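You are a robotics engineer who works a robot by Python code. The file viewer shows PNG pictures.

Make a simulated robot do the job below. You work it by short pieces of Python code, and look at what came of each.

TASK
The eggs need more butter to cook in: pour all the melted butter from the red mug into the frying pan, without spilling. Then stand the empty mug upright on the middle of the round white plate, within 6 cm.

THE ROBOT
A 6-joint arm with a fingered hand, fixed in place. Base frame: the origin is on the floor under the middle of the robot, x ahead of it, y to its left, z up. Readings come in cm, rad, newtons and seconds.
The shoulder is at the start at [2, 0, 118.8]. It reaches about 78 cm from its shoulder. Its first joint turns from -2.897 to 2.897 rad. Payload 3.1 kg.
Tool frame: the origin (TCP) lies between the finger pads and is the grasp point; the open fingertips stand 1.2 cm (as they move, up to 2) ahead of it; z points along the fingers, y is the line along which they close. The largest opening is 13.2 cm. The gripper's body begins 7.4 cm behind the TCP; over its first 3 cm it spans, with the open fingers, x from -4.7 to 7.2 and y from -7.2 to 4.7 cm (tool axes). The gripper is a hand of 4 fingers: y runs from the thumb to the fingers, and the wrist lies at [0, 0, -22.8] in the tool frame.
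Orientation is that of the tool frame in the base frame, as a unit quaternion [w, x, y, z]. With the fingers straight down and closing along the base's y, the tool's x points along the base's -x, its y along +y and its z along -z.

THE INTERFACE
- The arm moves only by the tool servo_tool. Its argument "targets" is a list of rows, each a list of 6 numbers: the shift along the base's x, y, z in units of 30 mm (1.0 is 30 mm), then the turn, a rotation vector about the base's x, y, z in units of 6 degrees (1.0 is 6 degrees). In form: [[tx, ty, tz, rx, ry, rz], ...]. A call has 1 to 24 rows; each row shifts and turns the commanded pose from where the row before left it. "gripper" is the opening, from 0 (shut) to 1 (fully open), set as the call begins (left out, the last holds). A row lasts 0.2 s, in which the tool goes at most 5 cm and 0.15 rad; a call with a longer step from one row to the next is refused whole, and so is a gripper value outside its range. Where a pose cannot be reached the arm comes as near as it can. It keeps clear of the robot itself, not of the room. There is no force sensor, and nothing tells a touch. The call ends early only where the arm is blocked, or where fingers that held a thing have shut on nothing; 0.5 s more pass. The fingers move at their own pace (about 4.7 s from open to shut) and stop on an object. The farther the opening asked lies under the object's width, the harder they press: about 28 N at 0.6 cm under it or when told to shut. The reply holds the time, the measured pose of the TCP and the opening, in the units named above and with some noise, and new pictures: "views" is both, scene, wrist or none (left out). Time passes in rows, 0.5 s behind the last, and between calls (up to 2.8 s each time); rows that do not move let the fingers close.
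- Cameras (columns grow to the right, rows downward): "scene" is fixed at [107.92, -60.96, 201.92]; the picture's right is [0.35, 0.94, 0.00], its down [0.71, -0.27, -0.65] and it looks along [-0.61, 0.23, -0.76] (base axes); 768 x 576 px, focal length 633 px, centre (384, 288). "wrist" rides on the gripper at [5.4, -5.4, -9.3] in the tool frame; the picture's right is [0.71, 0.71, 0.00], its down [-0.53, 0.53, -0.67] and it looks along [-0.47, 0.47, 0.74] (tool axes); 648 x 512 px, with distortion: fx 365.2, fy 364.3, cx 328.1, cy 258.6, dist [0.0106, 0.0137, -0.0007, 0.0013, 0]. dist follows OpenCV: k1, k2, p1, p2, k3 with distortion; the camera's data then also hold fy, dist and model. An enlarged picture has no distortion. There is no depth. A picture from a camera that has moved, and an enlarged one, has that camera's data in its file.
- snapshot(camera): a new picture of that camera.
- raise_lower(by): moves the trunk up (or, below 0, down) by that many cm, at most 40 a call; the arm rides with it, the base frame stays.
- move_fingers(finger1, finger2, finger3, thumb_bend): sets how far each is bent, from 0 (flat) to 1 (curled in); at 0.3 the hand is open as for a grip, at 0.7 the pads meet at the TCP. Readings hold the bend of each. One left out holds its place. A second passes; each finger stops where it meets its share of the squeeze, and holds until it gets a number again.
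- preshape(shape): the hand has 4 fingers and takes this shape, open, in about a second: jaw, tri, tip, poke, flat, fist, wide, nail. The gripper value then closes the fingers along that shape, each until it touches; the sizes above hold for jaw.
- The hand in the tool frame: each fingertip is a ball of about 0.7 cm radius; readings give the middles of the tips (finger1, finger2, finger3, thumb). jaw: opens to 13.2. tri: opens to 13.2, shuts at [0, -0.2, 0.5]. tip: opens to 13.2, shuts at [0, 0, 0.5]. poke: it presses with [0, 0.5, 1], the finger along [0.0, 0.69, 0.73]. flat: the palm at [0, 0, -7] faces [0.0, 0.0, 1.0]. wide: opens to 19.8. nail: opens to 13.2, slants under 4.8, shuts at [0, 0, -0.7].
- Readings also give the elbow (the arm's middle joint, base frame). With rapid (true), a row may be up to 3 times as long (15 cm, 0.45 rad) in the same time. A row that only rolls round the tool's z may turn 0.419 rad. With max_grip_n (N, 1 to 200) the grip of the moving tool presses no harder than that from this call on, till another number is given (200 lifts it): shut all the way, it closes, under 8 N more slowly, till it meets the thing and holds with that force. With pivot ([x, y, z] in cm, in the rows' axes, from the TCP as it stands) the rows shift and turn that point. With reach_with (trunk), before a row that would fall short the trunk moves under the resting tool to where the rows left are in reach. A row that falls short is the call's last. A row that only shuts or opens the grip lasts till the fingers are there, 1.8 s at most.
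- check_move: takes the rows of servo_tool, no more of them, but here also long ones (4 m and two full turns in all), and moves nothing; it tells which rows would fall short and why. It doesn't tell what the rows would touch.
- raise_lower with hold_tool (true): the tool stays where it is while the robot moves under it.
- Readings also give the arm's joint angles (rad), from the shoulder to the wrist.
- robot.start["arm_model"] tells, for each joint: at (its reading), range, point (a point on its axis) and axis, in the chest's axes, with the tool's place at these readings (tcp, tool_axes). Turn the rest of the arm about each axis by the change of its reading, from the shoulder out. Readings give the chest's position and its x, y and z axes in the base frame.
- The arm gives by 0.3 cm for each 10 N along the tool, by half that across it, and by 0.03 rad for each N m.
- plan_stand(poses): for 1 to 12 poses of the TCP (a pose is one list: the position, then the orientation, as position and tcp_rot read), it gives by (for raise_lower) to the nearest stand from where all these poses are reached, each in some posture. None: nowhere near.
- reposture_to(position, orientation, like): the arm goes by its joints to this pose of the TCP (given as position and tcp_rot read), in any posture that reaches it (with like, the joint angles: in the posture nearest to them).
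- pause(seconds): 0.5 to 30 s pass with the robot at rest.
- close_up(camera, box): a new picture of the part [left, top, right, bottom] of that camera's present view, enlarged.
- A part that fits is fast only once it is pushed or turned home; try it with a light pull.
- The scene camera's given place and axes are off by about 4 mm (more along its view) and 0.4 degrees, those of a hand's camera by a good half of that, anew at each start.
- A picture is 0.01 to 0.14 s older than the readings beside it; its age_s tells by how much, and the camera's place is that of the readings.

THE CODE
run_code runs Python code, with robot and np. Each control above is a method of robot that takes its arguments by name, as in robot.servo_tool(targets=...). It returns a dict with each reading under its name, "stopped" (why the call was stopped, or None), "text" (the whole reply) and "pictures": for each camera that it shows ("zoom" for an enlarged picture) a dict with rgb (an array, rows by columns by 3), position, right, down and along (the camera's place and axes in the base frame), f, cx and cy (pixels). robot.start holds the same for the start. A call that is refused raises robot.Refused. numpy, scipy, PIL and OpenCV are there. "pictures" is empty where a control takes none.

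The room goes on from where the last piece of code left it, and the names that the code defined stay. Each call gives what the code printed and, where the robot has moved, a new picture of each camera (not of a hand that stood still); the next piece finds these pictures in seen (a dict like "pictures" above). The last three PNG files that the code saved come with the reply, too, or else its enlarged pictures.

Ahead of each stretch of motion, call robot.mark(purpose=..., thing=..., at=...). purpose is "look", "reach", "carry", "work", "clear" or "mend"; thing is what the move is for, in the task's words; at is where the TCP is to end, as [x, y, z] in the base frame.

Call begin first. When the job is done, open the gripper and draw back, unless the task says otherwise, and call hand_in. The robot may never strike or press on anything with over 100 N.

Request:
begin()

```text
The code runs in /workdir/runs/start0.
time_s: 0.0
position: [28.29, -18.23, 136.37]
tcp_rot: [0.001, 0.001, 1.0, 0.0]
width: 13.19
shape: jaw
bend: [0.3, 0.3, 0.3, 0.3]
fingertips: [[7.18, 0.03, 0.42], [-0.04, 7.15, 0.49], [-7.22, -0.01, 0.49], [-0.08, -7.28, 0.53]]
joint angles: [0.611, 0.197, 0.0, 0.948, 0.0, 1.997, -2.182]
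elbow: [9.06, -4.98, 144.98]
trunk travel left (down, up): [-31.2, 7.3]
chest position: [0.1, 0.08, 118.63]
chest axes: [[1.0, -0.0002, -0.0007], [0.0002, 1.0, -0.0003], [0.0007, 0.0003, 1.0]]
at 0 s; pictures: scene, wrist
```

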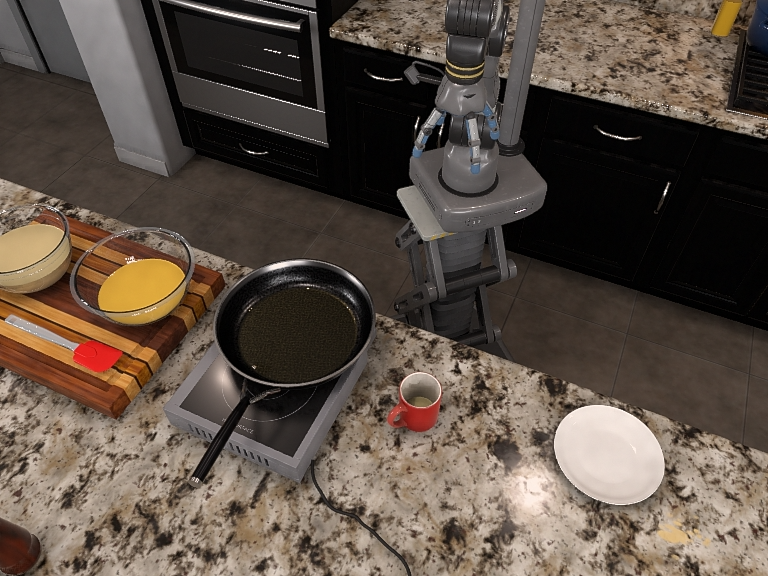

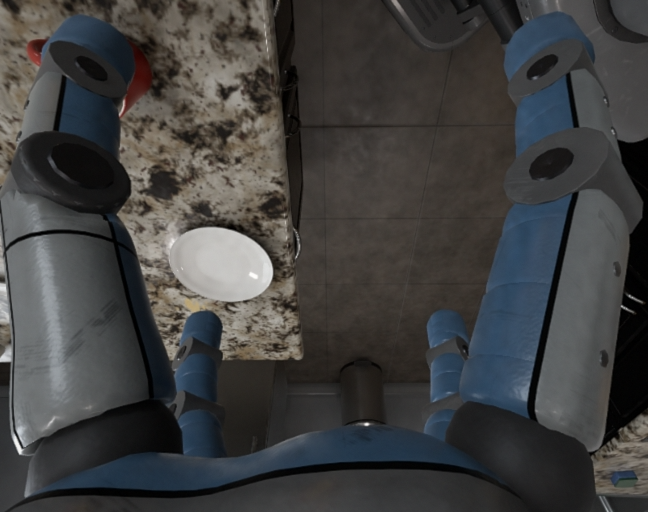

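```python
print(robot.start.keys())
print(robot.start['arm_model'])
for k,p in robot.start['pictures'].items():
    print(k,{a:b for a,b in p.items() if a!='rgb'})
z1=robot.close_up(camera='scene',box=[360,350,480,450])['pictures']['zoom']
print({a:b for a,b in z1.items() if a!='rgb'}, z1['rgb'].shape)
z2=robot.close_up(camera='scene',box=[150,240,430,500])['pictures']['zoom']
z3=robot.close_up(camera='scene',box=[530,390,730,560])['pictures']['zoom']
```

```text
dict_keys(['stopped', 'text', 'time_s', 'position', 'tcp_rot', 'width', 'shape', 'bend', 'fingertips', 'joint angles', 'elbow', 'trunk travel left (down, up)', 'chest position', 'chest axes', 'pictures', 'arm_model'])
{'at': [0.61052, 0.19757, 0.0, 0.94754, -0.00035, 1.99648, -2.18131], 'range': [[-2.86234, 2.86234], [-1.46608, 2.05949], [0.0, 0.0], [0.03491, 2.56563], [-2.86234, 2.86234], [-2.00713, 2.00713], [-3.00197, 3.00197]], 'point': [[1.93, -0.03, -15.04], [1.92, -0.04, 0.07], [3.24, -0.96, 8.15], [9.01, -5.02, 26.35], [14.33, -8.74, 32.99], [28.04, -18.34, 40.58], [28.04, -18.34, 33.58]], 'axis': [[0.0007, 0.0003, -1.0], [0.5732, 0.8194, 0.0006], [0.0, 0.0, 0.0], [0.5732, 0.8194, 0.0006], [0.746, -0.5222, 0.4134], [0.5733, 0.8193, 0.0004], [0.0006, 0.0, -1.0]], 'slides': [False, False, False, False, False, False, False], 'tcp': [28.05, -18.34, 17.8], 'tool_axes': [[-1.0, 0.0001, -0.0006], [0.0001, 1.0, 0.0], [0.0006, 0.0, -1.0]]}
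scene {'position': array([107.92, -60.96, 201.92]), 'right': array([0.3505, 0.9366, 0.    ]), 'down': array([ 0.7117, -0.2663, -0.6501]), 'along': array([-0.6089,  0.2278, -0.7598]), 'f': 633.3, 'cx': 384.0, 'cy': 288.0, 'age_s': 0.111}
wrist {'position': array([ 22.95, -23.64, 145.73]), 'right': array([-0.7074,  0.7068, -0.0016]), 'down': array([0.5251, 0.527 , 0.6683]), 'along': array([ 0.4732,  0.4718, -0.7439]), 'f': 365.2, 'cx': 328.1, 'cy': 258.6, 'fy': 364.3, 'dist': array([ 0.0106,  0.0137, -0.0007,  0.0013,  0.    ]), 'model': 'radial', 'age_s': 0.12}
{'position': array([107.92, -60.96, 201.92]), 'right': array([0.3505, 0.9366, 0.    ]), 'down': array([ 0.7117, -0.2663, -0.6501]), 'along': array([-0.6089,  0.2278, -0.7598]), 'f': 3648.0, 'cx': 176.6, 'cy': -357.1, 'age_s': 0.111} (576, 768, 3)
at 0 s; pictures: 002_zoom.png, 003_zoom.png, 004_zoom.png
```

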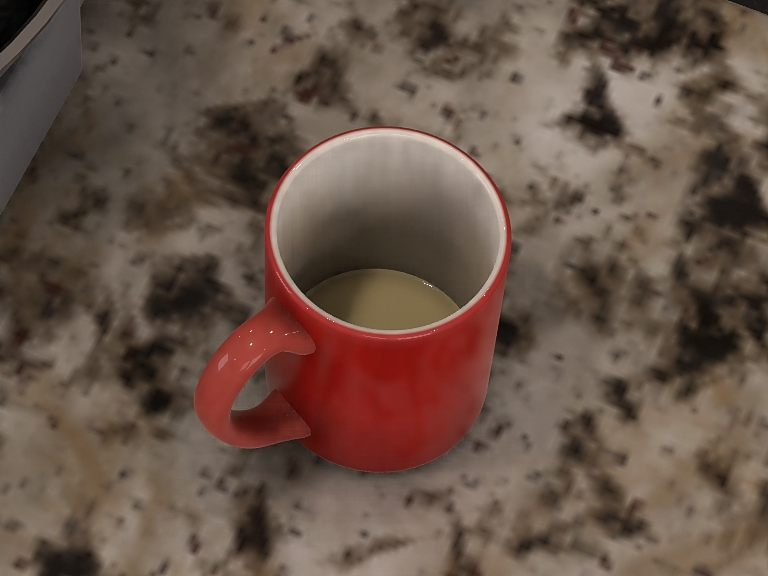

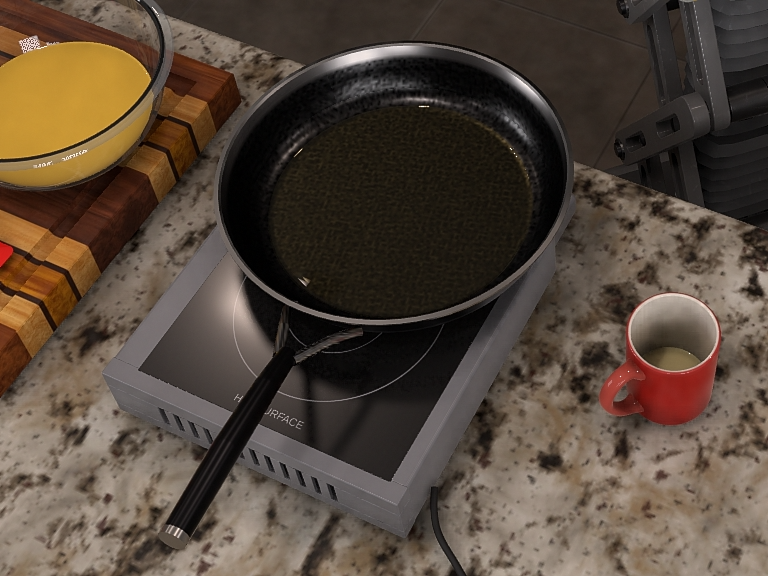

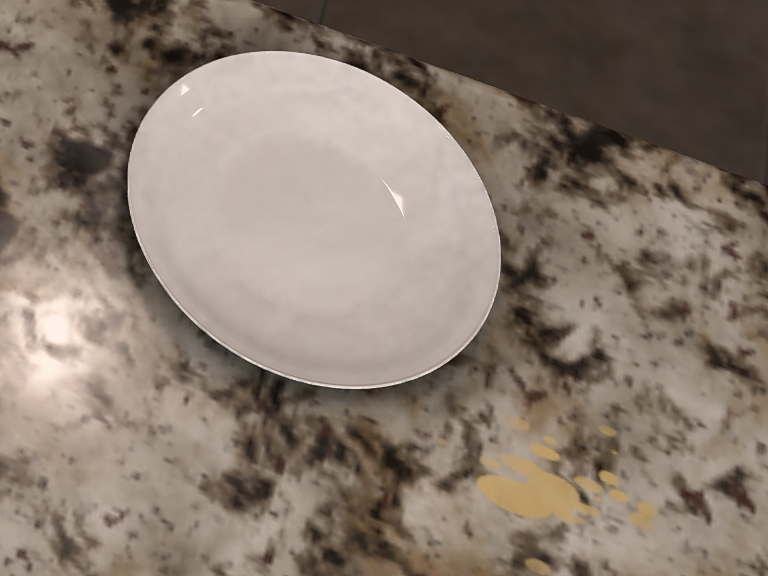

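```python
w1=robot.close_up(camera='wrist',box=[150,205,310,325])['pictures']['zoom']
w2=robot.close_up(camera='wrist',box=[10,10,170,130])['pictures']['zoom']
w3=robot.close_up(camera='wrist',box=[100,0,330,230])['pictures']['zoom']
for w in (w1,w2,w3): print({a:b for a,b in w.items() if a!='rgb'}, w['rgb'].shape)
```

```text
{'position': array([ 22.95, -23.64, 145.73]), 'right': array([-0.7074,  0.7068, -0.0016]), 'down': array([0.5251, 0.527 , 0.6683]), 'along': array([ 0.4732,  0.4718, -0.7439]), 'f': 1481.4, 'cx': 721.2, 'cy': 230.5, 'age_s': 0.12} (513, 648, 3)
{'position': array([ 22.95, -23.64, 145.73]), 'right': array([-0.7074,  0.7068, -0.0016]), 'down': array([0.5251, 0.527 , 0.6683]), 'along': array([ 0.4732,  0.4718, -0.7439]), 'f': 1511.8, 'cx': 1295.9, 'cy': 1027.7, 'age_s': 0.12} (513, 648, 3)
{'position': array([ 22.95, -23.64, 145.73]), 'right': array([-0.7074,  0.7068, -0.0016]), 'down': array([0.5251, 0.527 , 0.6683]), 'along': array([ 0.4732,  0.4718, -0.7439]), 'f': 821.2, 'cx': 577.2, 'cy': 577.1, 'age_s': 0.12} (513, 648, 3)
at 0 s; pictures: 005_zoom.png, 006_zoom.png, 007_zoom.png
```

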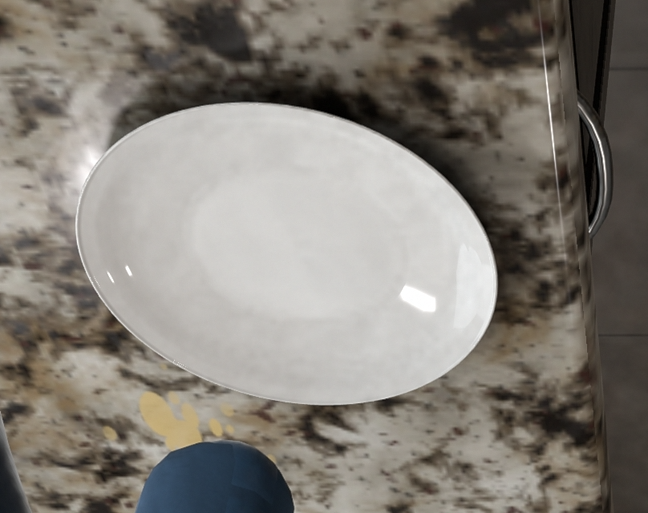

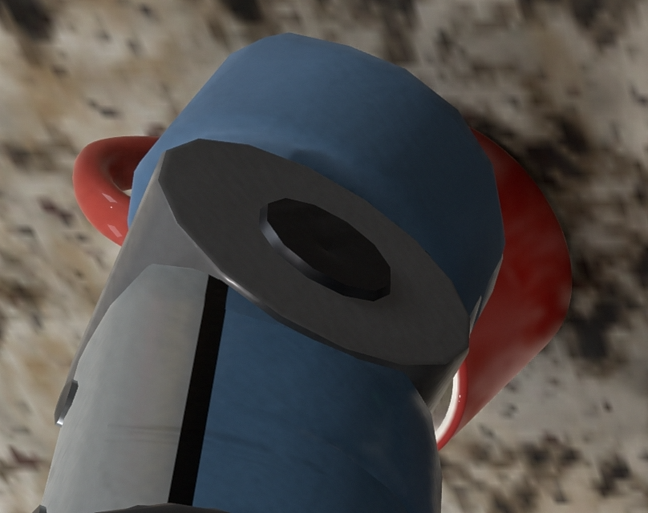

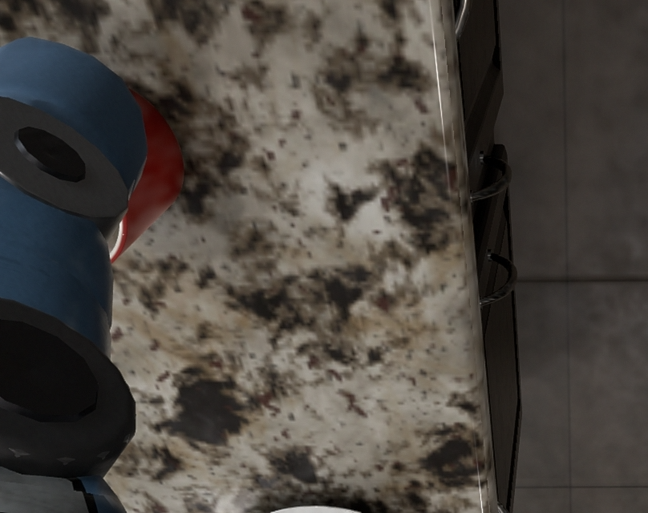

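```python
import cv2
from PIL import Image
from scipy.optimize import least_squares
from scipy.spatial.transform import Rotation as Rot
def ray(p,u,v):
    d=p['along']+p['right']*(u-p['cx'])/p['f']+p['down']*(v-p['cy'])/p.get('fy',p['f'])
    return d/np.linalg.norm(d)
def onz(p,u,v,z):
    d=ray(p,u,v); return p['position']+d*(z-p['position'][2])/d[2]
def proj(p,X):
    X=np.asarray(X,float)-p['position']
    zc=X@p['along']; x=X@p['right']/zc; y=X@p['down']/zc
    if 'dist' in p and p['dist'] is not None:
        k1,k2,p1,p2,k3=p['dist']; r2=x*x+y*y; s=1+k1*r2+k2*r2*r2+k3*r2**3
        x,y=x*s+2*p1*x*y+p2*(r2+2*x*x), y*s+p1*(r2+2*y*y)+2*p2*x*y
    return np.stack([p['cx']+p['f']*x,p['cy']+p.get('fy',p['f'])*y],-1)
def tri(*obs):
    A=np.zeros((3,3));b=np.zeros(3)
    for p,u,v in obs:
        d=ray(p,u,v);M=np.eye(3)-np.outer(d,d);A+=M;b+=M@p['position']
    X=np.linalg.solve(A,b)
    return X,[np.round(proj(p,X)-[u,v],1) for p,u,v in obs]
def ortho(p,z,x0,x1,y0,y1,s=10):
    xs=np.arange(x0,x1,1/s);ys=np.arange(y0,y1,1/s)
    X,Y=np.meshgrid(xs,ys,indexing='ij')
    uv=proj(p,np.stack([X,Y,np.full_like(X,z)],-1)).astype(np.float32)
    return cv2.remap(p['rgb'],uv[...,0],uv[...,1],cv2.INTER_LINEAR)
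print(tri((z3,314,220),(w1,286,253)))
print(tri((z3,80,157),(w3,208,405)))
z4=robot.close_up(camera='scene',box=[430,350,600,490])['pictures']['zoom']
print(onz(z4,384,288,92))
```

```text
(array([73.08180597, -3.60354983, 92.52800563]), [array([-4.7,  1.9]), array([3.2, 4.6])])
(array([ 64.99155578, -17.6813935 ,  93.67523581]), [array([-66.9,  10.9]), array([29. , 44.1])])
[ 60.27611598 -16.02013752  92.        ]
at 0 s; pictures: 008_zoom.png
```

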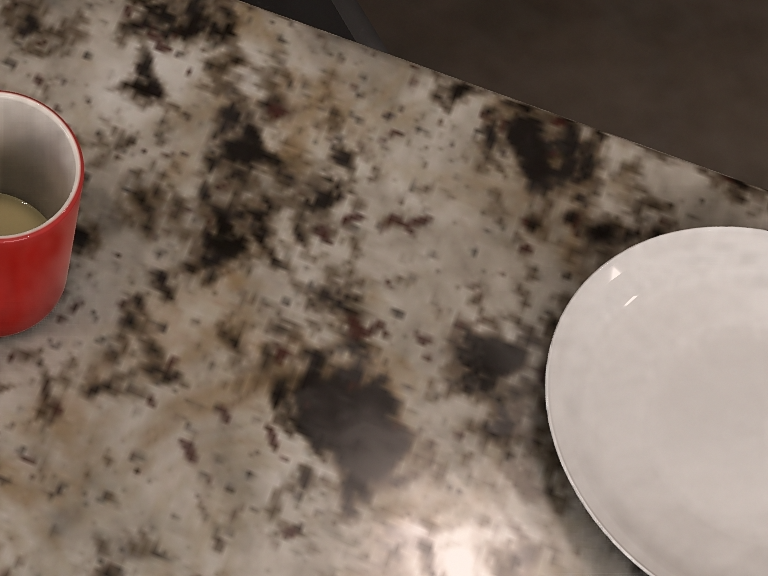

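```python
print(tri((z4,350,415),(w3,208,405)))
print(tri((z4,482,358),(w3,296,463)))
print(tri((z4,146,78),(w3,348,203)))
print(tri((z4,538,148),(w3,447,460)))
print(tri((z3,538,567),(w1,110,433)))
print(tri((z3,546,452),(w1,215,427)))
# correlation
for z in np.arange(88,94.1,0.5):
    a=cv2.cvtColor(ortho(z4,z,52,68,-27,-14),cv2.COLOR_RGB2GRAY).astype(np.float32)
    b=cv2.cvtColor(ortho(w3,z,54,66,-25,-16),cv2.COLOR_RGB2GRAY).astype(np.float32)
    r=cv2.matchTemplate(a,b,cv2.TM_CCOEFF_NORMED)
    i=np.unravel_index(r.argmax(),r.shape)
    print(z,r.max().round(3),(np.array(i)-20)/10)
```

```text
(array([ 65.12698556, -20.62221836,  91.24369291]), [array([-7.6,  1.4]), array([2.9, 4. ])])
(array([ 64.80538074, -13.3354203 ,  91.32291637]), [array([-2.6,  0.7]), array([0.9, 1.3])])
(array([ 45.34739976, -21.64401561,  91.5369284 ]), [array([-4.6,  0.4]), array([2. , 3.5])])
(array([55.91893689, -5.18878991, 91.60112314]), [array([-1.7,  0.5]), array([0.6, 0.9])])
(array([92.48139966, -2.75166723, 91.52437837]), [array([ 1.6, -0.6]), array([-1. , -1.1])])
(array([87.88185242,  1.17516832, 91.527977  ]), [array([ 0.7, -0.3]), array([-0.5, -0.5])])
88.0 0.309 [-2.   1.1]
88.5 0.494 [-2.  1.]
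89.0 0.712 [-2.   0.9]
89.5 0.961 [-2.   0.8]
90.0 0.968 [-1.5  0.7]
90.5 0.973 [-0.9  0.5]
91.0 0.975 [-0.4  0.4]
91.5 0.978 [0.2 0.2]
92.0 0.973 [0.7 0.1]
92.5 0.975 [ 1.3 -0.1]
93.0 0.959 [ 1.9 -0.3]
93.5 0.785 [ 2.  -0.4]
94.0 0.573 [ 2.  -0.6]
at 0 s; pictures: none, as the robot has not moved
```

```python
ZC=91.4
def fitcirc(p,pts,z):
    P=np.array([onz(p,u,v,z) for u,v in pts])[:,:2]
    r=least_squares(lambda q:np.linalg.norm(P-q[:2],axis=1)-q[2],[*P.mean(0),5])
    return r.x,np.abs(r.fun).max()
def redmask(img):
    im=img.astype(int); 
    return ((im[...,0]>1.7*im[...,1])&(im[...,0]>1.7*im[...,2])&(im[...,0]>60)).astype(np.uint8)
m=redmask(z1['rgb'])
m=cv2.morphologyEx(m,cv2.MORPH_CLOSE,np.ones((5,5),np.uint8))
cs,_=cv2.findContours(m,cv2.RETR_EXTERNAL,cv2.CHAIN_APPROX_NONE)
c=max(cs,key=cv2.contourArea)[:,0]
top=[(265,232),(274,187),(300,156),(340,133),(385,126),(430,134),(470,155),(500,190),(512,235)]
bot=[(320,457),(345,467),(380,472),(410,468),(445,454),(470,430),(481,412)]
for z in (99,100,100.5,101,101.5,102,103):
    print(z,fitcirc(z1,top,z))
print('bot',fitcirc(z1,bot,ZC),fitcirc(z1,bot,ZC+.4))
inner=[(278,232),(290,180),(335,143),(385,135),(435,146),(480,178),(500,232),(480,290),(440,320),(390,330),(340,320),(300,289)]
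print('inner',fitcirc(z1,inner,101))
pan=[(216,195),(228,140),(262,93),(320,58),(410,41),(480,55),(540,95),(570,150),(575,190),(560,243),(520,288),(460,317),(380,328),(310,317),(255,283),(225,240)]
for z in (98,100,102,103,104,105,106):
    print('pan',z,fitcirc(z2,pan,z))
pl=[(128,185),(140,120),(190,73),(275,51),(370,74),(450,135),(495,215),(500,275),(470,343),(420,377),(350,389),(270,372),(200,330),(150,265)]
plw=[(76,225),(95,170),(160,117),(245,102),(350,122),(430,170),(485,235),(497,285),(470,355),(410,392),(335,405),(240,392),(150,345),(95,285)]
for z in (92,92.5,93,93.5,94):
    print('plate',z,fitcirc(z3,pl,z),fitcirc(w1,plw,z))
S=robot.start['pictures']['scene']
print('edge',onz(S,380,315,ZC),onz(S,767,455,ZC),onz(S,0,180,ZC))
o=ortho(S,ZC,-20,110,-110,20,6)
Image.fromarray(o[::-1,::-1]).save('ortho.png')
```

```text
99 (array([ 51.50487524, -32.47740738,   4.0347515 ]), np.float64(0.023662115012023754))
100 (array([ 52.05302064, -32.75415236,   3.99554871]), np.float64(0.023432207160984486))
100.5 (array([ 52.32709335, -32.89252484,   3.97594731]), np.float64(0.023317253246326164))
101 (array([ 52.60116605, -33.03089733,   3.95634592]), np.float64(0.023202299317900632))
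101.5 (array([ 52.87523875, -33.16926982,   3.93674452]), np.float64(0.023087345404472437))
102 (array([ 53.14931145, -33.3076423 ,   3.91714312]), np.float64(0.02297239147510055))
103 (array([ 53.69745685, -33.58438727,   3.87794033]), np.float64(0.02274248363926068))
bot (array([ 52.25042097, -32.87849454,   3.84217774]), np.float64(0.020716365983924234)) (array([ 52.45190334, -32.98012865,   3.82827192]), np.float64(0.020641388183305853))
inner (array([ 52.57952258, -33.0352065 ,   3.5998153 ]), np.float64(0.0791724341007094))
pan 98 (array([ 26.0031127 , -49.87587048,  16.88809164]), np.float64(0.5558586924849998))
pan 100 (array([ 27.57965018, -50.08919091,  16.56307063]), np.float64(0.545160872499963))
pan 102 (array([ 29.15618765, -50.30251134,  16.23804963]), np.float64(0.5344630526661511))
pan 103 (array([ 29.94445639, -50.40917156,  16.07553912]), np.float64(0.5291141425165371))
pan 104 (array([ 30.73272513, -50.51583177,  15.91302862]), np.float64(0.523765232955709))
pan 105 (array([ 31.52099387, -50.62249199,  15.75051811]), np.float64(0.5184163234969308))
pan 106 (array([ 32.30926261, -50.7291522 ,  15.58800761]), np.float64(0.5130674137916991))
plate 92 (array([72.40154366, -2.83975245, 10.03586924]), np.float64(0.10335419930698109)) (array([74.14420036, -2.93282152, 10.24929558]), np.float64(0.18518336976431726))
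plate 92.5 (array([72.56310869, -3.10412767,  9.99021845]), np.float64(0.10288406663858574)) (array([73.66779797, -3.12551814, 10.15391781]), np.float64(0.18346009249779627))
plate 93 (array([72.72467372, -3.36850289,  9.94456766]), np.float64(0.10241393211481586)) (array([73.19139559, -3.31821476, 10.05854003]), np.float64(0.18173681555369647))
plate 93.5 (array([72.88623876, -3.6328781 ,  9.89891687]), np.float64(0.10194379843697199)) (array([72.7149932 , -3.51091138,  9.96316226]), np.float64(0.18001353818256582))
plate 94 (array([73.04780379, -3.89725332,  9.85326608]), np.float64(0.10147366463033158)) (array([72.23859082, -3.70360799,  9.86778449]), np.float64(0.17829026092798195))
edge [ 26.41457682 -31.41409693  91.4       ] [83.08529668 24.96599027 91.4       ] [ -52.64721274 -111.14889017   91.4       ]
at 0 s; pictures: ortho.png
```

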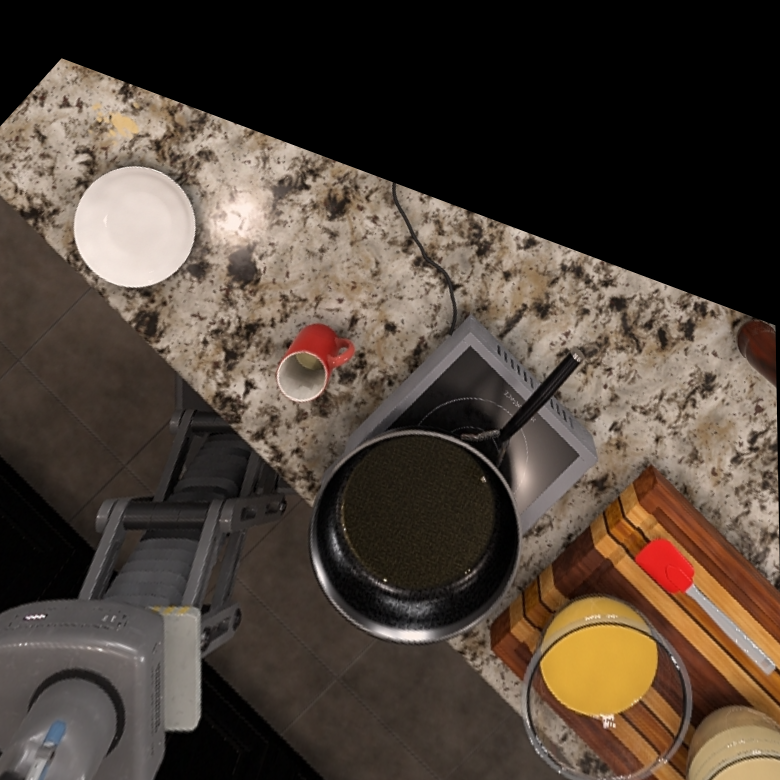

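```python
z5=robot.close_up(camera='scene',box=[200,250,390,400])['pictures']['zoom']
z6=robot.close_up(camera='scene',box=[155,340,380,500])['pictures']['zoom']
z7=robot.close_up(camera='scene',box=[380,0,560,200])['pictures']['zoom']
```

```text
at 0 s; pictures: 009_zoom.png, 010_zoom.png, 011_zoom.png
```

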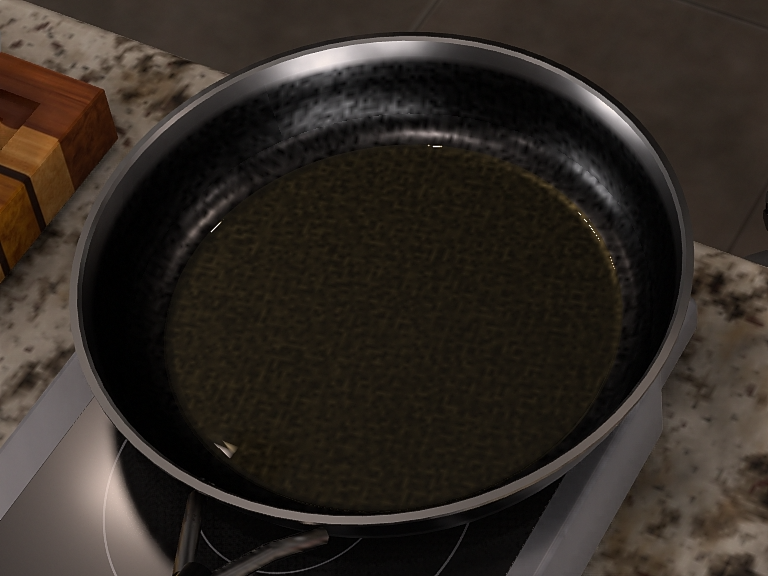

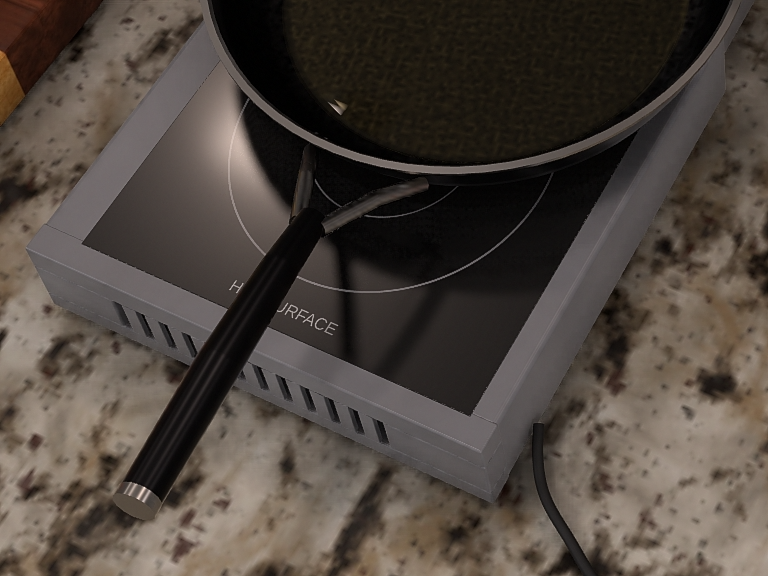

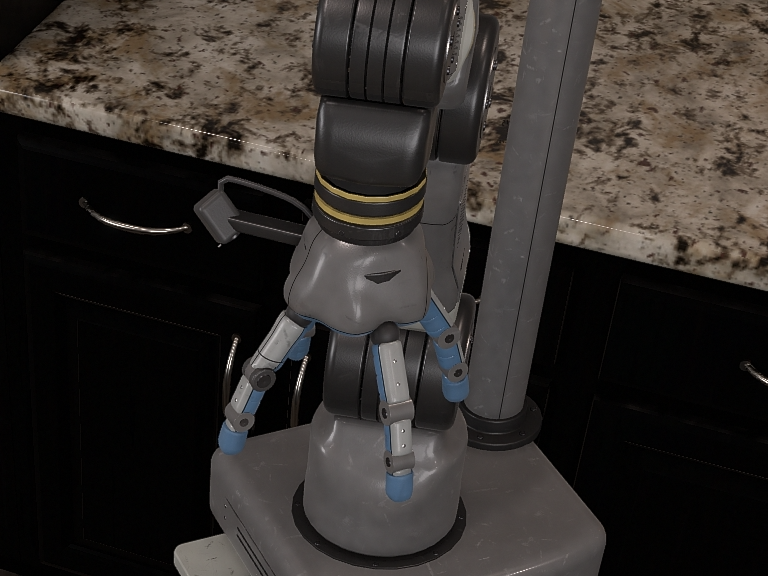

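```python
def vert(p,top,bot,zb):
    B=onz(p,*bot,zb)
    r=least_squares(lambda h:proj(p,B+[0,0,h[0]])-top,[5]);return B,r.x,r.fun
print(vert(z6,(484,455),(492,502),ZC+.6)); print(vert(z6,(26,246),(54,303),ZC+.6))
ring=[(248,98),(233,135),(229,170),(240,225),(262,253),(330,287),(380,292),(440,279),(495,249),(530,210),(551,176)]
pool=[(215,228),(175,290),(166,340),(180,400),(290,167),(360,148),(435,146),(520,172),(585,220),(613,265),(622,320),(605,390)]
rim=[(71,310),(85,225),(130,150),(215,82),(300,47),(410,32),(520,50),(610,95),(670,160),(694,245),(680,330),(620,420),(540,482),(450,515),(360,524),(270,515),(180,480),(115,425),(80,365)]
for z in (97,98,99): print(z,'ring',fitcirc(z6,ring,z),'pool',fitcirc(z5,pool,z+.5))
for z in (102,103,104,105,106): print(z,'rim',fitcirc(z5,rim,z))
for z in (96,97,98,99): print('handle',z,onz(z1,215,405,z),onz(z1,290,325,z))
print(tri((z1,212,418),(w2,92,170)))
o=ortho(z5,104,10,52,-72,-30,15); Image.fromarray(o[::-1,::-1]).save('ortho.png')
w4=robot.close_up(camera='wrist',box=[420,0,648,260])['pictures']['zoom']
Image.fromarray(w4['rgb']).save('w4.png')
z8=robot.close_up(camera='scene',box=[400,90,520,180])['pictures']['zoom']
Image.fromarray(z8['rgb']).save('z8.png')
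```

```text
(array([ 57.85740872, -58.62118215,  92.        ]), array([5.64211783]), array([-3.42112515,  0.83669402]))
(array([ 37.84983136, -78.65227649,  92.        ]), array([6.25154409]), array([-1.6523449 ,  0.86890601]))
97 ring (array([ 37.71705102, -58.37674235,   9.26933005]), np.float64(0.12609580165753265)) pool (array([ 29.27745356, -50.4050202 ,  12.08508701]), np.float64(0.3573450124678903))
98 ring (array([ 38.38616033, -58.40136357,   9.18098341]), np.float64(0.12489397353187393)) pool (array([ 30.03059038, -50.50610218,  11.96935164]), np.float64(0.3539228232259095))
99 ring (array([ 39.05526964, -58.42598478,   9.09263676]), np.float64(0.12369214549868346)) pool (array([ 30.78372719, -50.60718415,  11.85361627]), np.float64(0.35050063371187967))
102 rim (array([ 28.82212719, -50.32848383,  16.13442073]), np.float64(0.13572033740013723))
103 rim (array([ 29.6137392 , -50.43488412,  15.97294734]), np.float64(0.1343620472189766))
104 rim (array([ 30.40535122, -50.5412844 ,  15.81147396]), np.float64(0.1330037573450955))
105 rim (array([ 31.19696324, -50.64768468,  15.65000057]), np.float64(0.13164546729545457))
106 rim (array([ 31.98857526, -50.75408496,  15.48852718]), np.float64(0.13028717738065332))
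handle 96 [ 53.92823615 -39.43254081  96.        ] [ 52.04520441 -36.06835652  96.        ]
handle 97 [ 54.43797712 -39.63578344  97.        ] [ 52.57272325 -36.30336071  97.        ]
handle 98 [ 54.94771809 -39.83902607  98.        ] [ 53.10024209 -36.5383649   98.        ]
handle 99 [ 55.45745907 -40.04226869  99.        ] [ 53.62776093 -36.77336908  99.        ]
(array([ 54.90386841, -40.20803785,  97.3659796 ]), [array([-8.6, -0.9]), array([8. , 9.8])])
at 0 s; pictures: ortho.png, w4.png, z8.png
```

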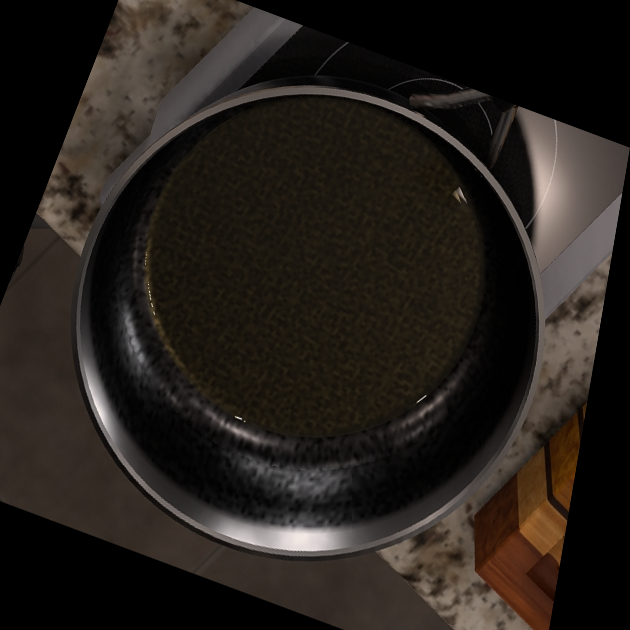

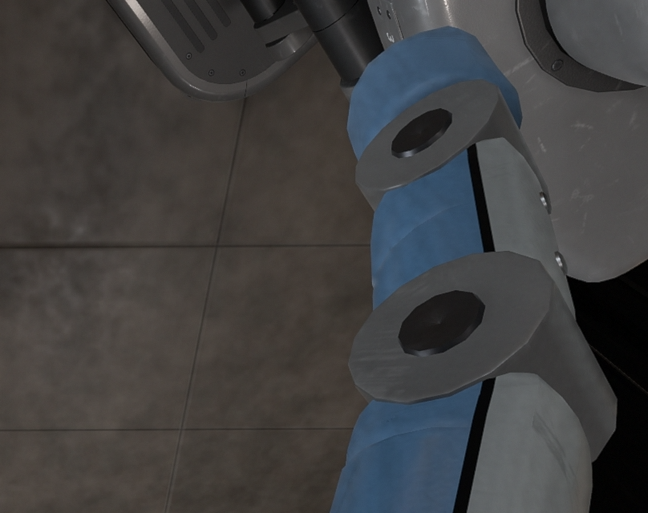

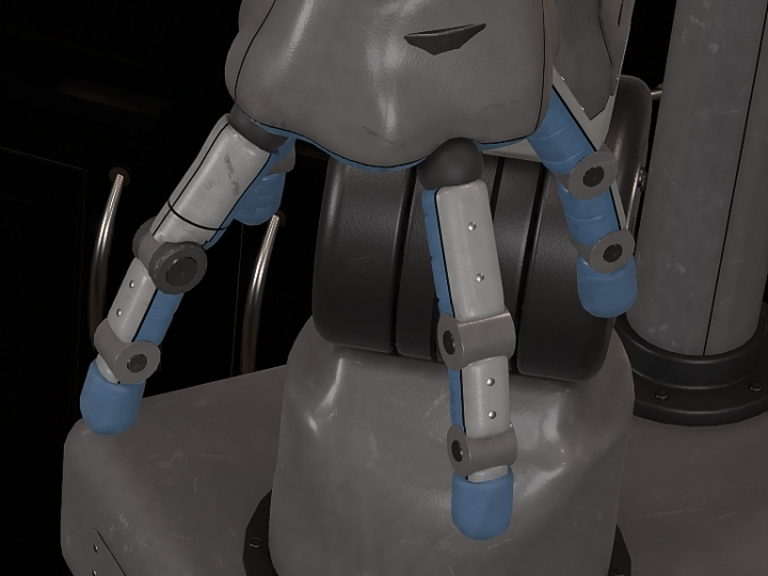

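```python
def Rq(q): return Rot.from_quat([q[1],q[2],q[3],q[0]]).as_matrix()
def qR(R):
    q=Rot.from_matrix(R).as_quat(); return [q[3],q[0],q[1],q[2]]
R0=Rq(robot.start['tcp_rot']);P0=np.array(robot.start['position'])
def ontool(p,u,v,ax,val,R=R0,P=P0):
    d=R.T@ray(p,u,v);o=R.T@(p['position']-P);return o+d*(val-o[ax])/d[ax]
print('f1 joints',ontool(w4,422,132,1,-.8),ontool(w4,442,322,1,-.8))
print('thumb distal',ontool(w2,328,248,0,.8))
for n,uv in dict(kn=(255,125),mid=(180,270),dis=(137,362),tip=(109,410)).items(): print(n,ontool(z8,*uv,0,0 if n in('kn','tip') else -.8))
print('tips proj',[proj(z8,P0+R0@t).round() for t in robot.start['fingertips']])
liq=[(306,292),(330,276),(375,268),(420,277),(445,291),(461,306)]
for z in (93,93.5,94,94.5,95): print(z,fitcirc(z1,liq,z))
AM=robot.start['arm_model'];IDX=[0,1,3,4,5,6]
AX=np.array(AM['axis'])[IDX];AX/=np.linalg.norm(AX,axis=1)[:,None];PT=np.array(AM['point'])[IDX];Q0=np.array(AM['at'])[IDX];RNG=np.array(AM['range'])[IDX]
CH=np.array(robot.start['chest position'])
def fk(q,ch=None,pts=False):
    ch=CH if ch is None else ch
    R=np.eye(3);t=np.zeros(3);J=[]
    for a,p,d in zip(AX,PT,q-Q0):
        J.append(R@p+t+ch)
        r=Rot.from_rotvec(a*d).as_matrix(); t=t+R@(p-r@p); R=R@r
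    out=(R@np.array(AM['tcp'])+t+ch,R@np.array(AM['tool_axes']).T)
    return (*out,np.array(J)) if pts else out
def ik(P,R,q,ch=None):
    def f(x):
        p,r=fk(x,ch);return np.r_[p-P,20*Rot.from_matrix(r@R.T).as_rotvec(),.01*(x-q)]
    s=least_squares(f,q);return s.x,np.linalg.norm(s.fun[:6])
def graspR(bear,th):
    b,t=np.radians([bear,th]);a=np.array([np.cos(b),np.sin(b),0]);up=np.array([0,0,1.])
    z=a*np.cos(t)-up*np.sin(t);y=np.cross(up,a);return np.c_[np.cross(y,z),y,z]
for bear in (-50,-60,-70):
    print(bear,ik(np.array([52.3,-32.7,98.3]),graspR(bear,42),np.array([.4,1,1.3,-1.5,.5,0])))
for bear in (-3,-10,-20):
  for th in (40,42,44):
    print('plate',bear,th,ik(np.array([72.4,-3.5,99]),graspR(bear,th),np.array([0,1.3,.5,-.3,.5,-1.2])))
```

```text
f1 joints [ 6.92607876 -0.8        -1.04671953] [ 5.88058433 -0.8        -3.81669677]
thumb distal [ 0.8        -7.15415079 -1.85666068]
kn [ 0.         -3.29876062 -6.56018821]
mid [-0.8        -5.50704501 -3.27980399]
dis [-0.8        -6.57537553 -0.68868682]
tip [ 0.         -6.94980511  1.3234068 ]
tips proj [array([244., 179.]), array([591., 273.]), array([467., 488.]), array([ 99., 390.])]
93 (array([ 52.70330294, -33.05258488,   3.51506401]), np.float64(0.02911762993296696))
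93.5 (array([ 52.95677658, -33.18069457,   3.49892802]), np.float64(0.028983964718020783))
94 (array([ 53.21025022, -33.30880426,   3.48279203]), np.float64(0.028850299507442223))
94.5 (array([ 53.46372385, -33.43691395,   3.46665604]), np.float64(0.02871663429305915))
95 (array([ 53.71719749, -33.56502364,   3.45052005]), np.float64(0.028582969087781684))
-50 (array([ 0.46518166,  0.94244868,  1.50485723, -1.88466539,  0.31527277,
        0.60971186]), np.float64(3.225466614226702e-05))
-60 (array([ 0.40810188,  0.98507414,  1.41100351, -1.534558  ,  0.45998807,
        0.42057002]), np.float64(1.102270652754512e-05))
-70 (array([ 0.3617008 ,  1.04954512,  1.27107307, -1.29481816,  0.6257701 ,
        0.32418048]), np.float64(2.6319041265663555e-06))
plate -3 40 (array([ 0.04969659,  1.3011407 ,  0.73699465, -0.0097292 ,  0.23157692,
       -1.55994429]), np.float64(2.114889064662325e-05))
plate -3 42 (array([ 0.04972104,  1.3264904 ,  0.66159122, -0.00696717,  0.31653361,
       -1.56273067]), np.float64(1.5734692347874285e-05))
plate -3 44 (array([ 0.0497459 ,  1.36403012,  0.56267537, -0.0052446 ,  0.41281398,
       -1.56448826]), np.float64(1.1583854581921716e-05))
plate -10 40 (array([ 0.00963268,  1.31434253,  0.70987714, -0.47057999,  0.28146247,
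       -1.00998864]), np.float64(1.6035237737784396e-05))
plate -10 42 (array([ 0.01124323,  1.34169965,  0.6304993 , -0.35130128,  0.35932989,
       -1.13078233]), np.float64(6.714893157037967e-06))
plate -10 44 (array([ 0.01288062,  1.38375585,  0.52255446, -0.26772143,  0.45389586,
       -1.21657369]), np.float64(8.588431798795681e-07))
plate -20 40 (array([-0.0449339 ,  1.39171303,  0.55104057, -0.70988529,  0.46843171,
       -0.65579123]), np.float64(2.6744421027947156e-05))
plate -20 42 (array([-0.04124648,  1.44426187,  0.42137045, -0.57025466,  0.55167961,
       -0.80250936]), np.float64(1.239066851667758e-05))
plate -20 44 (array([-0.03680455,  1.52210075,  0.24499223, -0.45711412,  0.656276  ,
       -0.92601175]), np.float64(0.1903079352426716))
at 0 s; pictures: none, as the robot has not moved
```

```python
from scipy.spatial.transform import Slerp
MUG=np.array([52.4,-32.9]);MR=3.96;MH=9.3;PAN=np.array([30.0,-50.5]);PZ=103.6;PR=15.9
TH=42;BG=-60
RG=graspR(BG,TH); PG=np.r_[MUG,ZC+6.85]-0.5*RG[:,2]
def handpts():
    L=[]
    for d,r in (((1,0),7.3),((-1,0),7.3),((0,1),4.7),((0,-1),4.7)):
        for rr,zz in ((3.5,-7.5),((r+3.5)/2+.5,-3.8),(r-.2,-1),(r,.8)): L.append([d[0]*rr,d[1]*rr,zz,.9])
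    for zz in (-9,-12,-15,-19,-23): L.append([0,0,zz,5.2])
    L.append([5.4,-5.4,-9.8,2.6])
    return np.array(L)
HP=handpts()
def pan_clear(X,r):
    rho=np.linalg.norm(X[:,:2]-PAN,axis=1)
    prof=np.array([[a,98.4] for a in np.linspace(0,12,13)]+[[12+3.9*t,98.4+(PZ-98.4)*t] for t in np.linspace(0,1,8)])
    return (np.min(np.hypot(rho[:,None]-prof[:,0],X[:,2:3]-prof[:,1]),axis=1)-r).min()
# mug frame: x=a, y=left, z=up ; origin bottom centre
RT=graspR(0,TH); PTm=np.array([0,0,6.85])-0.5*RT[:,2]
ang=np.linspace(0,2*np.pi,24,endpoint=False)
MP=np.vstack([np.c_[MR*np.cos(ang),MR*np.sin(ang),np.full(24,h)] for h in (0,MH/2,MH)]+[[[7.9,-1.5,5],[6,-1.2,1.5],[6,-1.2,8.5]]])
def Rz(d): return Rot.from_euler('z',d,degrees=True).as_matrix()
def pourpose(lip,yaw,phi,psi):
    d=np.array([np.cos(np.radians(psi)),np.sin(np.radians(psi)),0])
    Rm=Rz(yaw)@Rot.from_rotvec(np.cross([0,0,1],d)*np.radians(phi)).as_matrix()
    O=np.array(lip)-Rm@(d*MR+[0,0,MH])
    return O+Rm@PTm,Rm@RT,O,Rm
for psi,yaw in ((70,-70),(62,-70),(65,-60)):
  q=np.array([.4,1,1.3,-1.5,.5,0.4]);print(psi,yaw)
  for phi,lz in ((0,116),(25,114.5),(50,111),(75,107.5),(90,106.5),(100,106.5),(115,107)):
    P,R,O,Rm=pourpose([*PAN,lz],yaw,phi,psi)
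    q,e=ik(P,R,q)
    print(phi,P.round(1),'z',R[:,2].round(2),'m',Rm[:,2].round(2),q.round(2),round(e,2),'hand',pan_clear(P+HP[:,:3]@R.T,HP[:,3]).round(1),'mug',pan_clear(O+MP@Rm.T,0).round(1))
```

```text
70 -70
0 [ 25.9 -50.2 113.9] z [ 0.25 -0.7  -0.67] m [0. 0. 1.] [ 1.09  0.44  1.75 -3.86 -0.16  2.37] 0.0 hand 8.6 mug 8.3
25 [ 25.4 -50.2 114.3] z [-0.05 -0.7  -0.71] m [ 0.42 -0.    0.91] [ 0.95  0.53  1.54 -4.03 -0.62  2.29] 0.0 hand 7.8 mug 7.5
50 [ 25.8 -50.2 112.8] z [-0.35 -0.7  -0.62] m [ 0.77 -0.    0.64] [ 0.82  0.75  1.3  -4.18 -1.01  2.17] 0.0 hand 7.4 mug 6.6
75 [ 26.9 -50.2 110.9] z [-0.58 -0.7  -0.42] m [ 0.97 -0.    0.26] [ 0.73  1.05  0.98 -4.34 -1.35  1.95] 0.0 hand 7.0 mug 6.4
90 [ 27.9 -50.2 110.6] z [-0.67 -0.7  -0.25] m [ 1. -0.  0.] [ 0.7   1.27  0.69 -4.45 -1.54  1.73] 0.0 hand 5.9 mug 7.0
100 [ 28.6 -50.2 110.9] z [-0.7  -0.7  -0.13] m [ 0.98 -0.   -0.17] [ 0.68  1.52  0.28 -4.56 -1.65  1.45] 0.0 hand 4.3 mug 8.1
115 [ 29.8 -50.2 111.6] z [-0.71 -0.7   0.05] m [ 0.91 -0.   -0.42] [ 0.66  1.6   0.24 -4.73 -1.68  1.29] 1.01 hand 2.1 mug 8.6
62 -70
0 [ 26.  -49.6 113.9] z [ 0.25 -0.7  -0.67] m [0. 0. 1.] [ 1.08  0.43  1.77 -3.92 -0.15  2.44] 0.0 hand 8.4 mug 8.3
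25 [ 25.4 -49.5 114.3] z [-0.06 -0.65 -0.75] m [ 0.42 -0.06  0.91] [ 0.95  0.54  1.5  -3.9  -0.67  2.18] 0.0 hand 7.7 mug 7.5
50 [ 25.8 -49.6 112.8] z [-0.38 -0.61 -0.7 ] m [ 0.76 -0.11  0.64] [ 0.83  0.79  1.16 -4.02 -1.11  2.01] 0.0 hand 7.6 mug 6.6
75 [ 27.  -49.7 110.9] z [-0.64 -0.57 -0.51] m [ 0.96 -0.13  0.26] [ 0.75  1.21  0.58 -4.17 -1.54  1.68] 0.0 hand 7.2 mug 6.4
90 [ 28.  -49.9 110.6] z [-0.75 -0.56 -0.35] m [ 0.99 -0.14  0.  ] [ 0.71  1.45  0.25 -4.33 -1.69  1.43] 1.36 hand 6.9 mug 7.0
100 [ 28.7 -50.  110.9] z [-0.8  -0.55 -0.23] m [ 0.98 -0.14 -0.17] [ 0.69  1.49  0.25 -4.44 -1.71  1.33] 2.48 hand 5.7 mug 8.1
115 [ 29.9 -50.2 111.6] z [-0.84 -0.54 -0.03] m [ 0.9  -0.13 -0.42] [ 0.66  1.55  0.24 -4.62 -1.74  1.17] 3.81 hand 3.4 mug 8.6
65 -60
0 [ 25.9 -50.5 113.9] z [ 0.37 -0.64 -0.67] m [0. 0. 1.] [ 1.17  0.45  1.73 -2.52 -0.15  0.87] 0.0 hand 8.5 mug 8.3
25 [ 25.4 -50.6 114.3] z [ 0.06 -0.67 -0.74] m [0.42 0.04 0.91] [ 1.01  0.51  1.56 -3.84 -0.49  1.96] 0.0 hand 7.8 mug 7.5
50 [ 25.7 -50.5 112.8] z [-0.25 -0.7  -0.67] m [0.76 0.07 0.64] [ 0.87  0.69  1.37 -4.14 -0.87  2.  ] 0.0 hand 7.5 mug 6.6
75 [ 26.9 -50.4 110.9] z [-0.5  -0.72 -0.48] m [0.96 0.08 0.26] [ 0.75  0.96  1.11 -4.32 -1.23  1.87] 0.0 hand 7.1 mug 6.4
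90 [ 27.9 -50.3 110.6] z [-0.61 -0.73 -0.31] m [1.   0.09 0.  ] [ 0.71  1.15  0.89 -4.43 -1.42  1.71] 0.0 hand 6.8 mug 7.0
100 [ 28.6 -50.3 110.9] z [-0.65 -0.73 -0.19] m [ 0.98  0.09 -0.17] [ 0.68  1.29  0.7  -4.52 -1.53  1.56] 0.0 hand 5.2 mug 8.1
115 [ 29.8 -50.2 111.6] z [-0.68 -0.74 -0.  ] m [ 0.9   0.08 -0.42] [ 0.66  1.58  0.25 -4.69 -1.65  1.22] 0.13 hand 2.9 mug 8.6
at 0 s; pictures: none, as the robot has not moved
```

```python
from scipy.interpolate import PchipInterpolator as PC
PSI=67
lip0=np.r_[MUG,ZC+MH]+Rz(BG+PSI)@[MR,0,0]
K=np.array([[0,*lip0,BG,0],[5,lip0[0]-1,lip0[1]-.8,111,BG,0],[8,lip0[0]-5,lip0[1]-4,116.5,BG-3,0],[13,39,-43.5,116.5,-64,14],[18,31,-50,113,-58,40],[23,31,-50,108.5,-49,68],[33,31,-50,106.5,-41,94],[40,31,-50,107.5,-35,115]])
f=PC(K[:,0],K[:,1:]);q=np.array([.4,1,1.4,-1.5,.46,0.4])
for i in range(41):
    k=f(i);P,R,O,Rm=pourpose(k[:3],k[3],k[4],PSI);q,e=ik(P,R,q)
    if i%2==0: print(i,k[4].round(),P.round(1),'z',R[:,2].round(2),q.round(2),round(e,2),'hand',pan_clear(P+HP[:,:3]@R.T,HP[:,3]).round(1),'mug',pan_clear(O+MP@Rm.T,0).round(1))
def rows_from(poses,P,R):
    rows=[]
    for p,r in poses:
        rows.append([*((p-P)/3),*(np.degrees(Rot.from_matrix(r@R.T).as_rotvec())/6)]);P,R=p,r
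    return [[float(x) for x in r] for r in rows]
def ease(n):
    t=np.arange(1,n+1)/n;return t*t*(3-2*t)
def bez(C,t):
    C=np.array(C,float)
    while len(C)>1:C=C[:-1]*(1-t)+C[1:]*t
    return C[0]
def slerp(Ra,Rb,t): return Rot.from_rotvec(Rot.from_matrix(Rb@Ra.T).as_rotvec()*t).as_matrix()@Ra
PRE=PG-10*RG[:,2]+[0,0,1]
poses=[(bez([P0,PRE-7*RG[:,2]+[-2,-1,2],PRE],t),slerp(R0,RG,t)) for t in ease(16)]
rows=rows_from(poses,P0,R0);q=Q0.copy()
for p,r in poses:
    q,e=ik(p,r,q);print(p.round(1),q.round(2))
print(np.linalg.norm(np.array(rows)[:,:3],axis=1).max()*3,np.linalg.norm(np.array(rows)[:,3:],axis=1).max()*6)
print(robot.check_move(targets=rows+rows_from([(PG,RG)],PRE,RG))['text'])
```

```text
0 0.0 [ 52.2 -32.6  98.6] z [ 0.37 -0.64 -0.67] [ 0.41  0.97  1.42 -1.53  0.46  0.42] 0.0 hand 8.2 mug 9.1
2 0.0 [ 52.  -32.7 102.9] z [ 0.37 -0.64 -0.67] [ 0.41  0.87  1.44 -1.37  0.47  0.24] 0.0 hand 6.9 mug 8.5
4 0.0 [ 51.6 -33.1 106.9] z [ 0.37 -0.64 -0.67] [ 0.42  0.77  1.45 -1.22  0.48  0.05] 0.0 hand 6.7 mug 7.9
6 0.0 [ 50.4 -34.  111.2] z [ 0.36 -0.65 -0.67] [ 0.45  0.68  1.46 -1.06  0.51 -0.14] 0.0 hand 8.1 mug 6.3
8 0.0 [ 47.2 -36.4 114.4] z [ 0.34 -0.66 -0.67] [ 0.52  0.58  1.5  -0.97  0.52 -0.26] 0.0 hand 8.2 mug 4.3
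10 3.0 [ 42.5 -39.  114.6] z [ 0.29 -0.67 -0.68] [ 0.61  0.51  1.59 -0.94  0.48 -0.36] 0.0 hand 4.8 mug 3.7
12 10.0 [ 36.8 -42.  115.1] z [ 0.2  -0.67 -0.71] [ 0.72  0.46  1.63 -0.86  0.51 -0.6 ] 0.0 hand 5.8 mug 4.4
14 18.0 [ 32.4 -45.  115.5] z [ 0.11 -0.68 -0.73] [ 0.81  0.46  1.6  -0.8   0.57 -0.82] 0.0 hand 8.5 mug 8.3
16 29.0 [ 28.3 -48.5 114.9] z [ 0.   -0.69 -0.73] [ 0.9   0.52  1.53 -0.82  0.62 -1.03] 0.0 hand 9.2 mug 8.3
18 40.0 [ 26.5 -50.4 114. ] z [-0.1  -0.71 -0.7 ] [ 0.91  0.59  1.47 -0.93  0.69 -1.12] 0.0 hand 8.4 mug 7.5
20 52.0 [ 26.8 -50.6 112.9] z [-0.19 -0.74 -0.64] [ 0.86  0.66  1.44 -1.09  0.79 -1.13] 0.0 hand 8.3 mug 6.9
22 64.0 [ 27.3 -50.7 111.8] z [-0.26 -0.79 -0.56] [ 0.81  0.74  1.43 -1.25  0.88 -1.13] 0.0 hand 8.2 mug 6.6
24 71.0 [ 27.8 -50.8 111.4] z [-0.29 -0.82 -0.49] [ 0.78  0.78  1.42 -1.36  0.94 -1.14] 0.0 hand 7.6 mug 6.8
26 77.0 [ 28.1 -50.7 111.1] z [-0.31 -0.85 -0.43] [ 0.76  0.82  1.42 -1.44  0.99 -1.14] 0.0 hand 7.2 mug 7.1
28 82.0 [ 28.4 -50.7 110.8] z [-0.32 -0.87 -0.38] [ 0.74  0.85  1.42 -1.5   1.03 -1.14] 0.0 hand 7.0 mug 7.4
30 87.0 [ 28.7 -50.6 110.7] z [-0.32 -0.89 -0.33] [ 0.73  0.88  1.43 -1.56  1.07 -1.14] 0.0 hand 6.8 mug 7.7
32 91.0 [ 29.  -50.6 110.7] z [-0.32 -0.91 -0.27] [ 0.72  0.9   1.43 -1.62  1.11 -1.15] 0.0 hand 6.1 mug 8.1
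34 97.0 [ 29.4 -50.4 110.8] z [-0.31 -0.93 -0.21] [ 0.7   0.93  1.44 -1.69  1.16 -1.16] 0.0 hand 5.3 mug 8.2
36 103.0 [ 29.8 -50.3 111.2] z [-0.3  -0.94 -0.14] [ 0.69  0.95  1.45 -1.76  1.21 -1.17] 0.0 hand 4.4 mug 8.3
38 109.0 [ 30.2 -50.  111.6] z [-0.28 -0.96 -0.06] [ 0.68  0.98  1.46 -1.84  1.27 -1.19] 0.0 hand 3.7 mug 8.6
40 115.0 [ 30.7 -49.8 112.1] z [-0.26 -0.97  0.02] [ 0.68  1.    1.47 -1.92  1.33 -1.21] 0.0 hand 3.0 mug 9.1
[ 28.6 -18.3 135.8] [ 0.6   0.19  0.98  0.    1.96 -2.16]
[ 29.6 -18.6 134.4] [ 0.6   0.17  1.07  0.    1.86 -2.12]
[ 31.1 -19.  132.2] [ 0.58  0.15  1.19  0.    1.72 -2.06]
[ 32.9 -19.6 129.5] [ 0.56  0.14  1.32 -0.01  1.55 -1.98]
[ 34.9 -20.2 126.4] [ 0.54  0.14  1.44 -0.02  1.36 -1.88]
[ 37.1 -20.9 123.2] [ 0.51  0.15  1.55 -0.05  1.17 -1.76]
[ 39.2 -21.7 120.1] [ 0.48  0.18  1.64 -0.1   0.97 -1.61]
[ 41.1 -22.4 117.1] [ 0.45  0.23  1.72 -0.19  0.79 -1.42]
[ 42.9 -23.1 114.5] [ 0.42  0.29  1.77 -0.33  0.63 -1.17]
[ 44.5 -23.8 112.2] [ 0.39  0.36  1.8  -0.54  0.52 -0.86]
[ 45.8 -24.5 110.3] [ 0.37  0.43  1.81 -0.81  0.46 -0.49]
[ 46.8 -25.  108.8] [ 0.34  0.49  1.8  -1.07  0.45 -0.15]
[ 47.6 -25.5 107.7] [ 0.32  0.55  1.79 -1.26  0.47  0.12]
[ 48.1 -25.8 106.9] [ 0.31  0.59  1.78 -1.37  0.5   0.29]
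[ 48.4 -26.1 106.4] [ 0.3   0.62  1.77 -1.43  0.53  0.39]
[ 48.5 -26.1 106.3] [ 0.29  0.63  1.76 -1.45  0.54  0.42]
3.890021922217731 7.01902161293678
every row is in reach
fingertips at the last pose, as now bent (base frame): [[49.8, -28.8, 93.0], [58.5, -29.4, 98.4], [54.7, -37.1, 103.7], [45.9, -36.6, 98.4]]
at 0 s; pictures: scene, wrist
```

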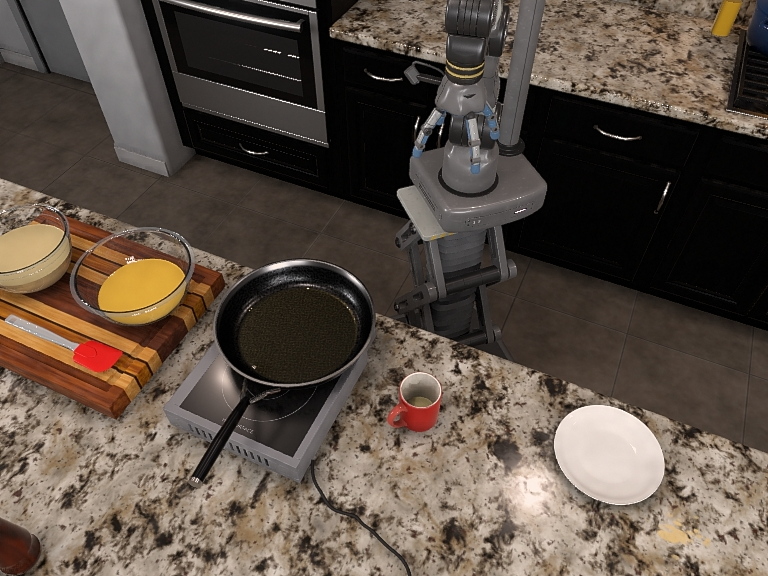

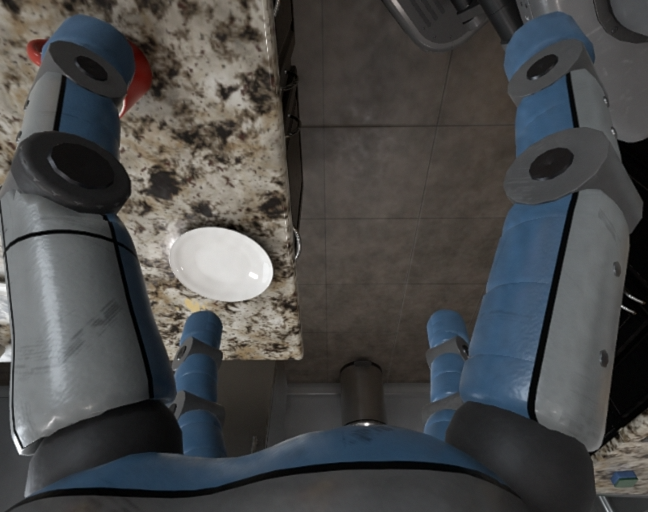

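```python
robot.mark(purpose='reach',thing='red mug',at=[float(x) for x in PG])
r=robot.servo_tool(targets=rows,gripper=1.0)
CP,CR=PRE.copy(),RG.copy()
print(r['text']);print(CP,np.round(qR(CR),3))
```

```text
time_s: 4.2
position: [48.39, -26.19, 106.53]
tcp_rot: [0.349, 0.456, 0.793, -0.202]
width: 13.2
shape: jaw
bend: [0.3, 0.3, 0.3, 0.3]
fingertips: [[7.18, 0.03, 0.42], [-0.04, 7.15, 0.49], [-7.22, -0.01, 0.49], [-0.08, -7.28, 0.53]]
joint angles: [0.298, 0.613, 0.0, 1.773, -1.438, 0.531, 0.403]
elbow: [19.47, -5.41, 139.31]
joints allow a turn about the tool's z of: [2.618, -3.316]
trunk travel left (down, up): [-31.2, 7.3]
chest position: [0.24, 0.02, 118.7]
chest axes: [[1.0, 0.0, -0.0012], [0.0, 1.0, -0.0003], [0.0012, 0.0003, 1.0]]
[ 48.49848967 -26.14238588 106.27587137] [ 0.352  0.457  0.791 -0.203]
at 4 s; pictures: scene, wrist
```

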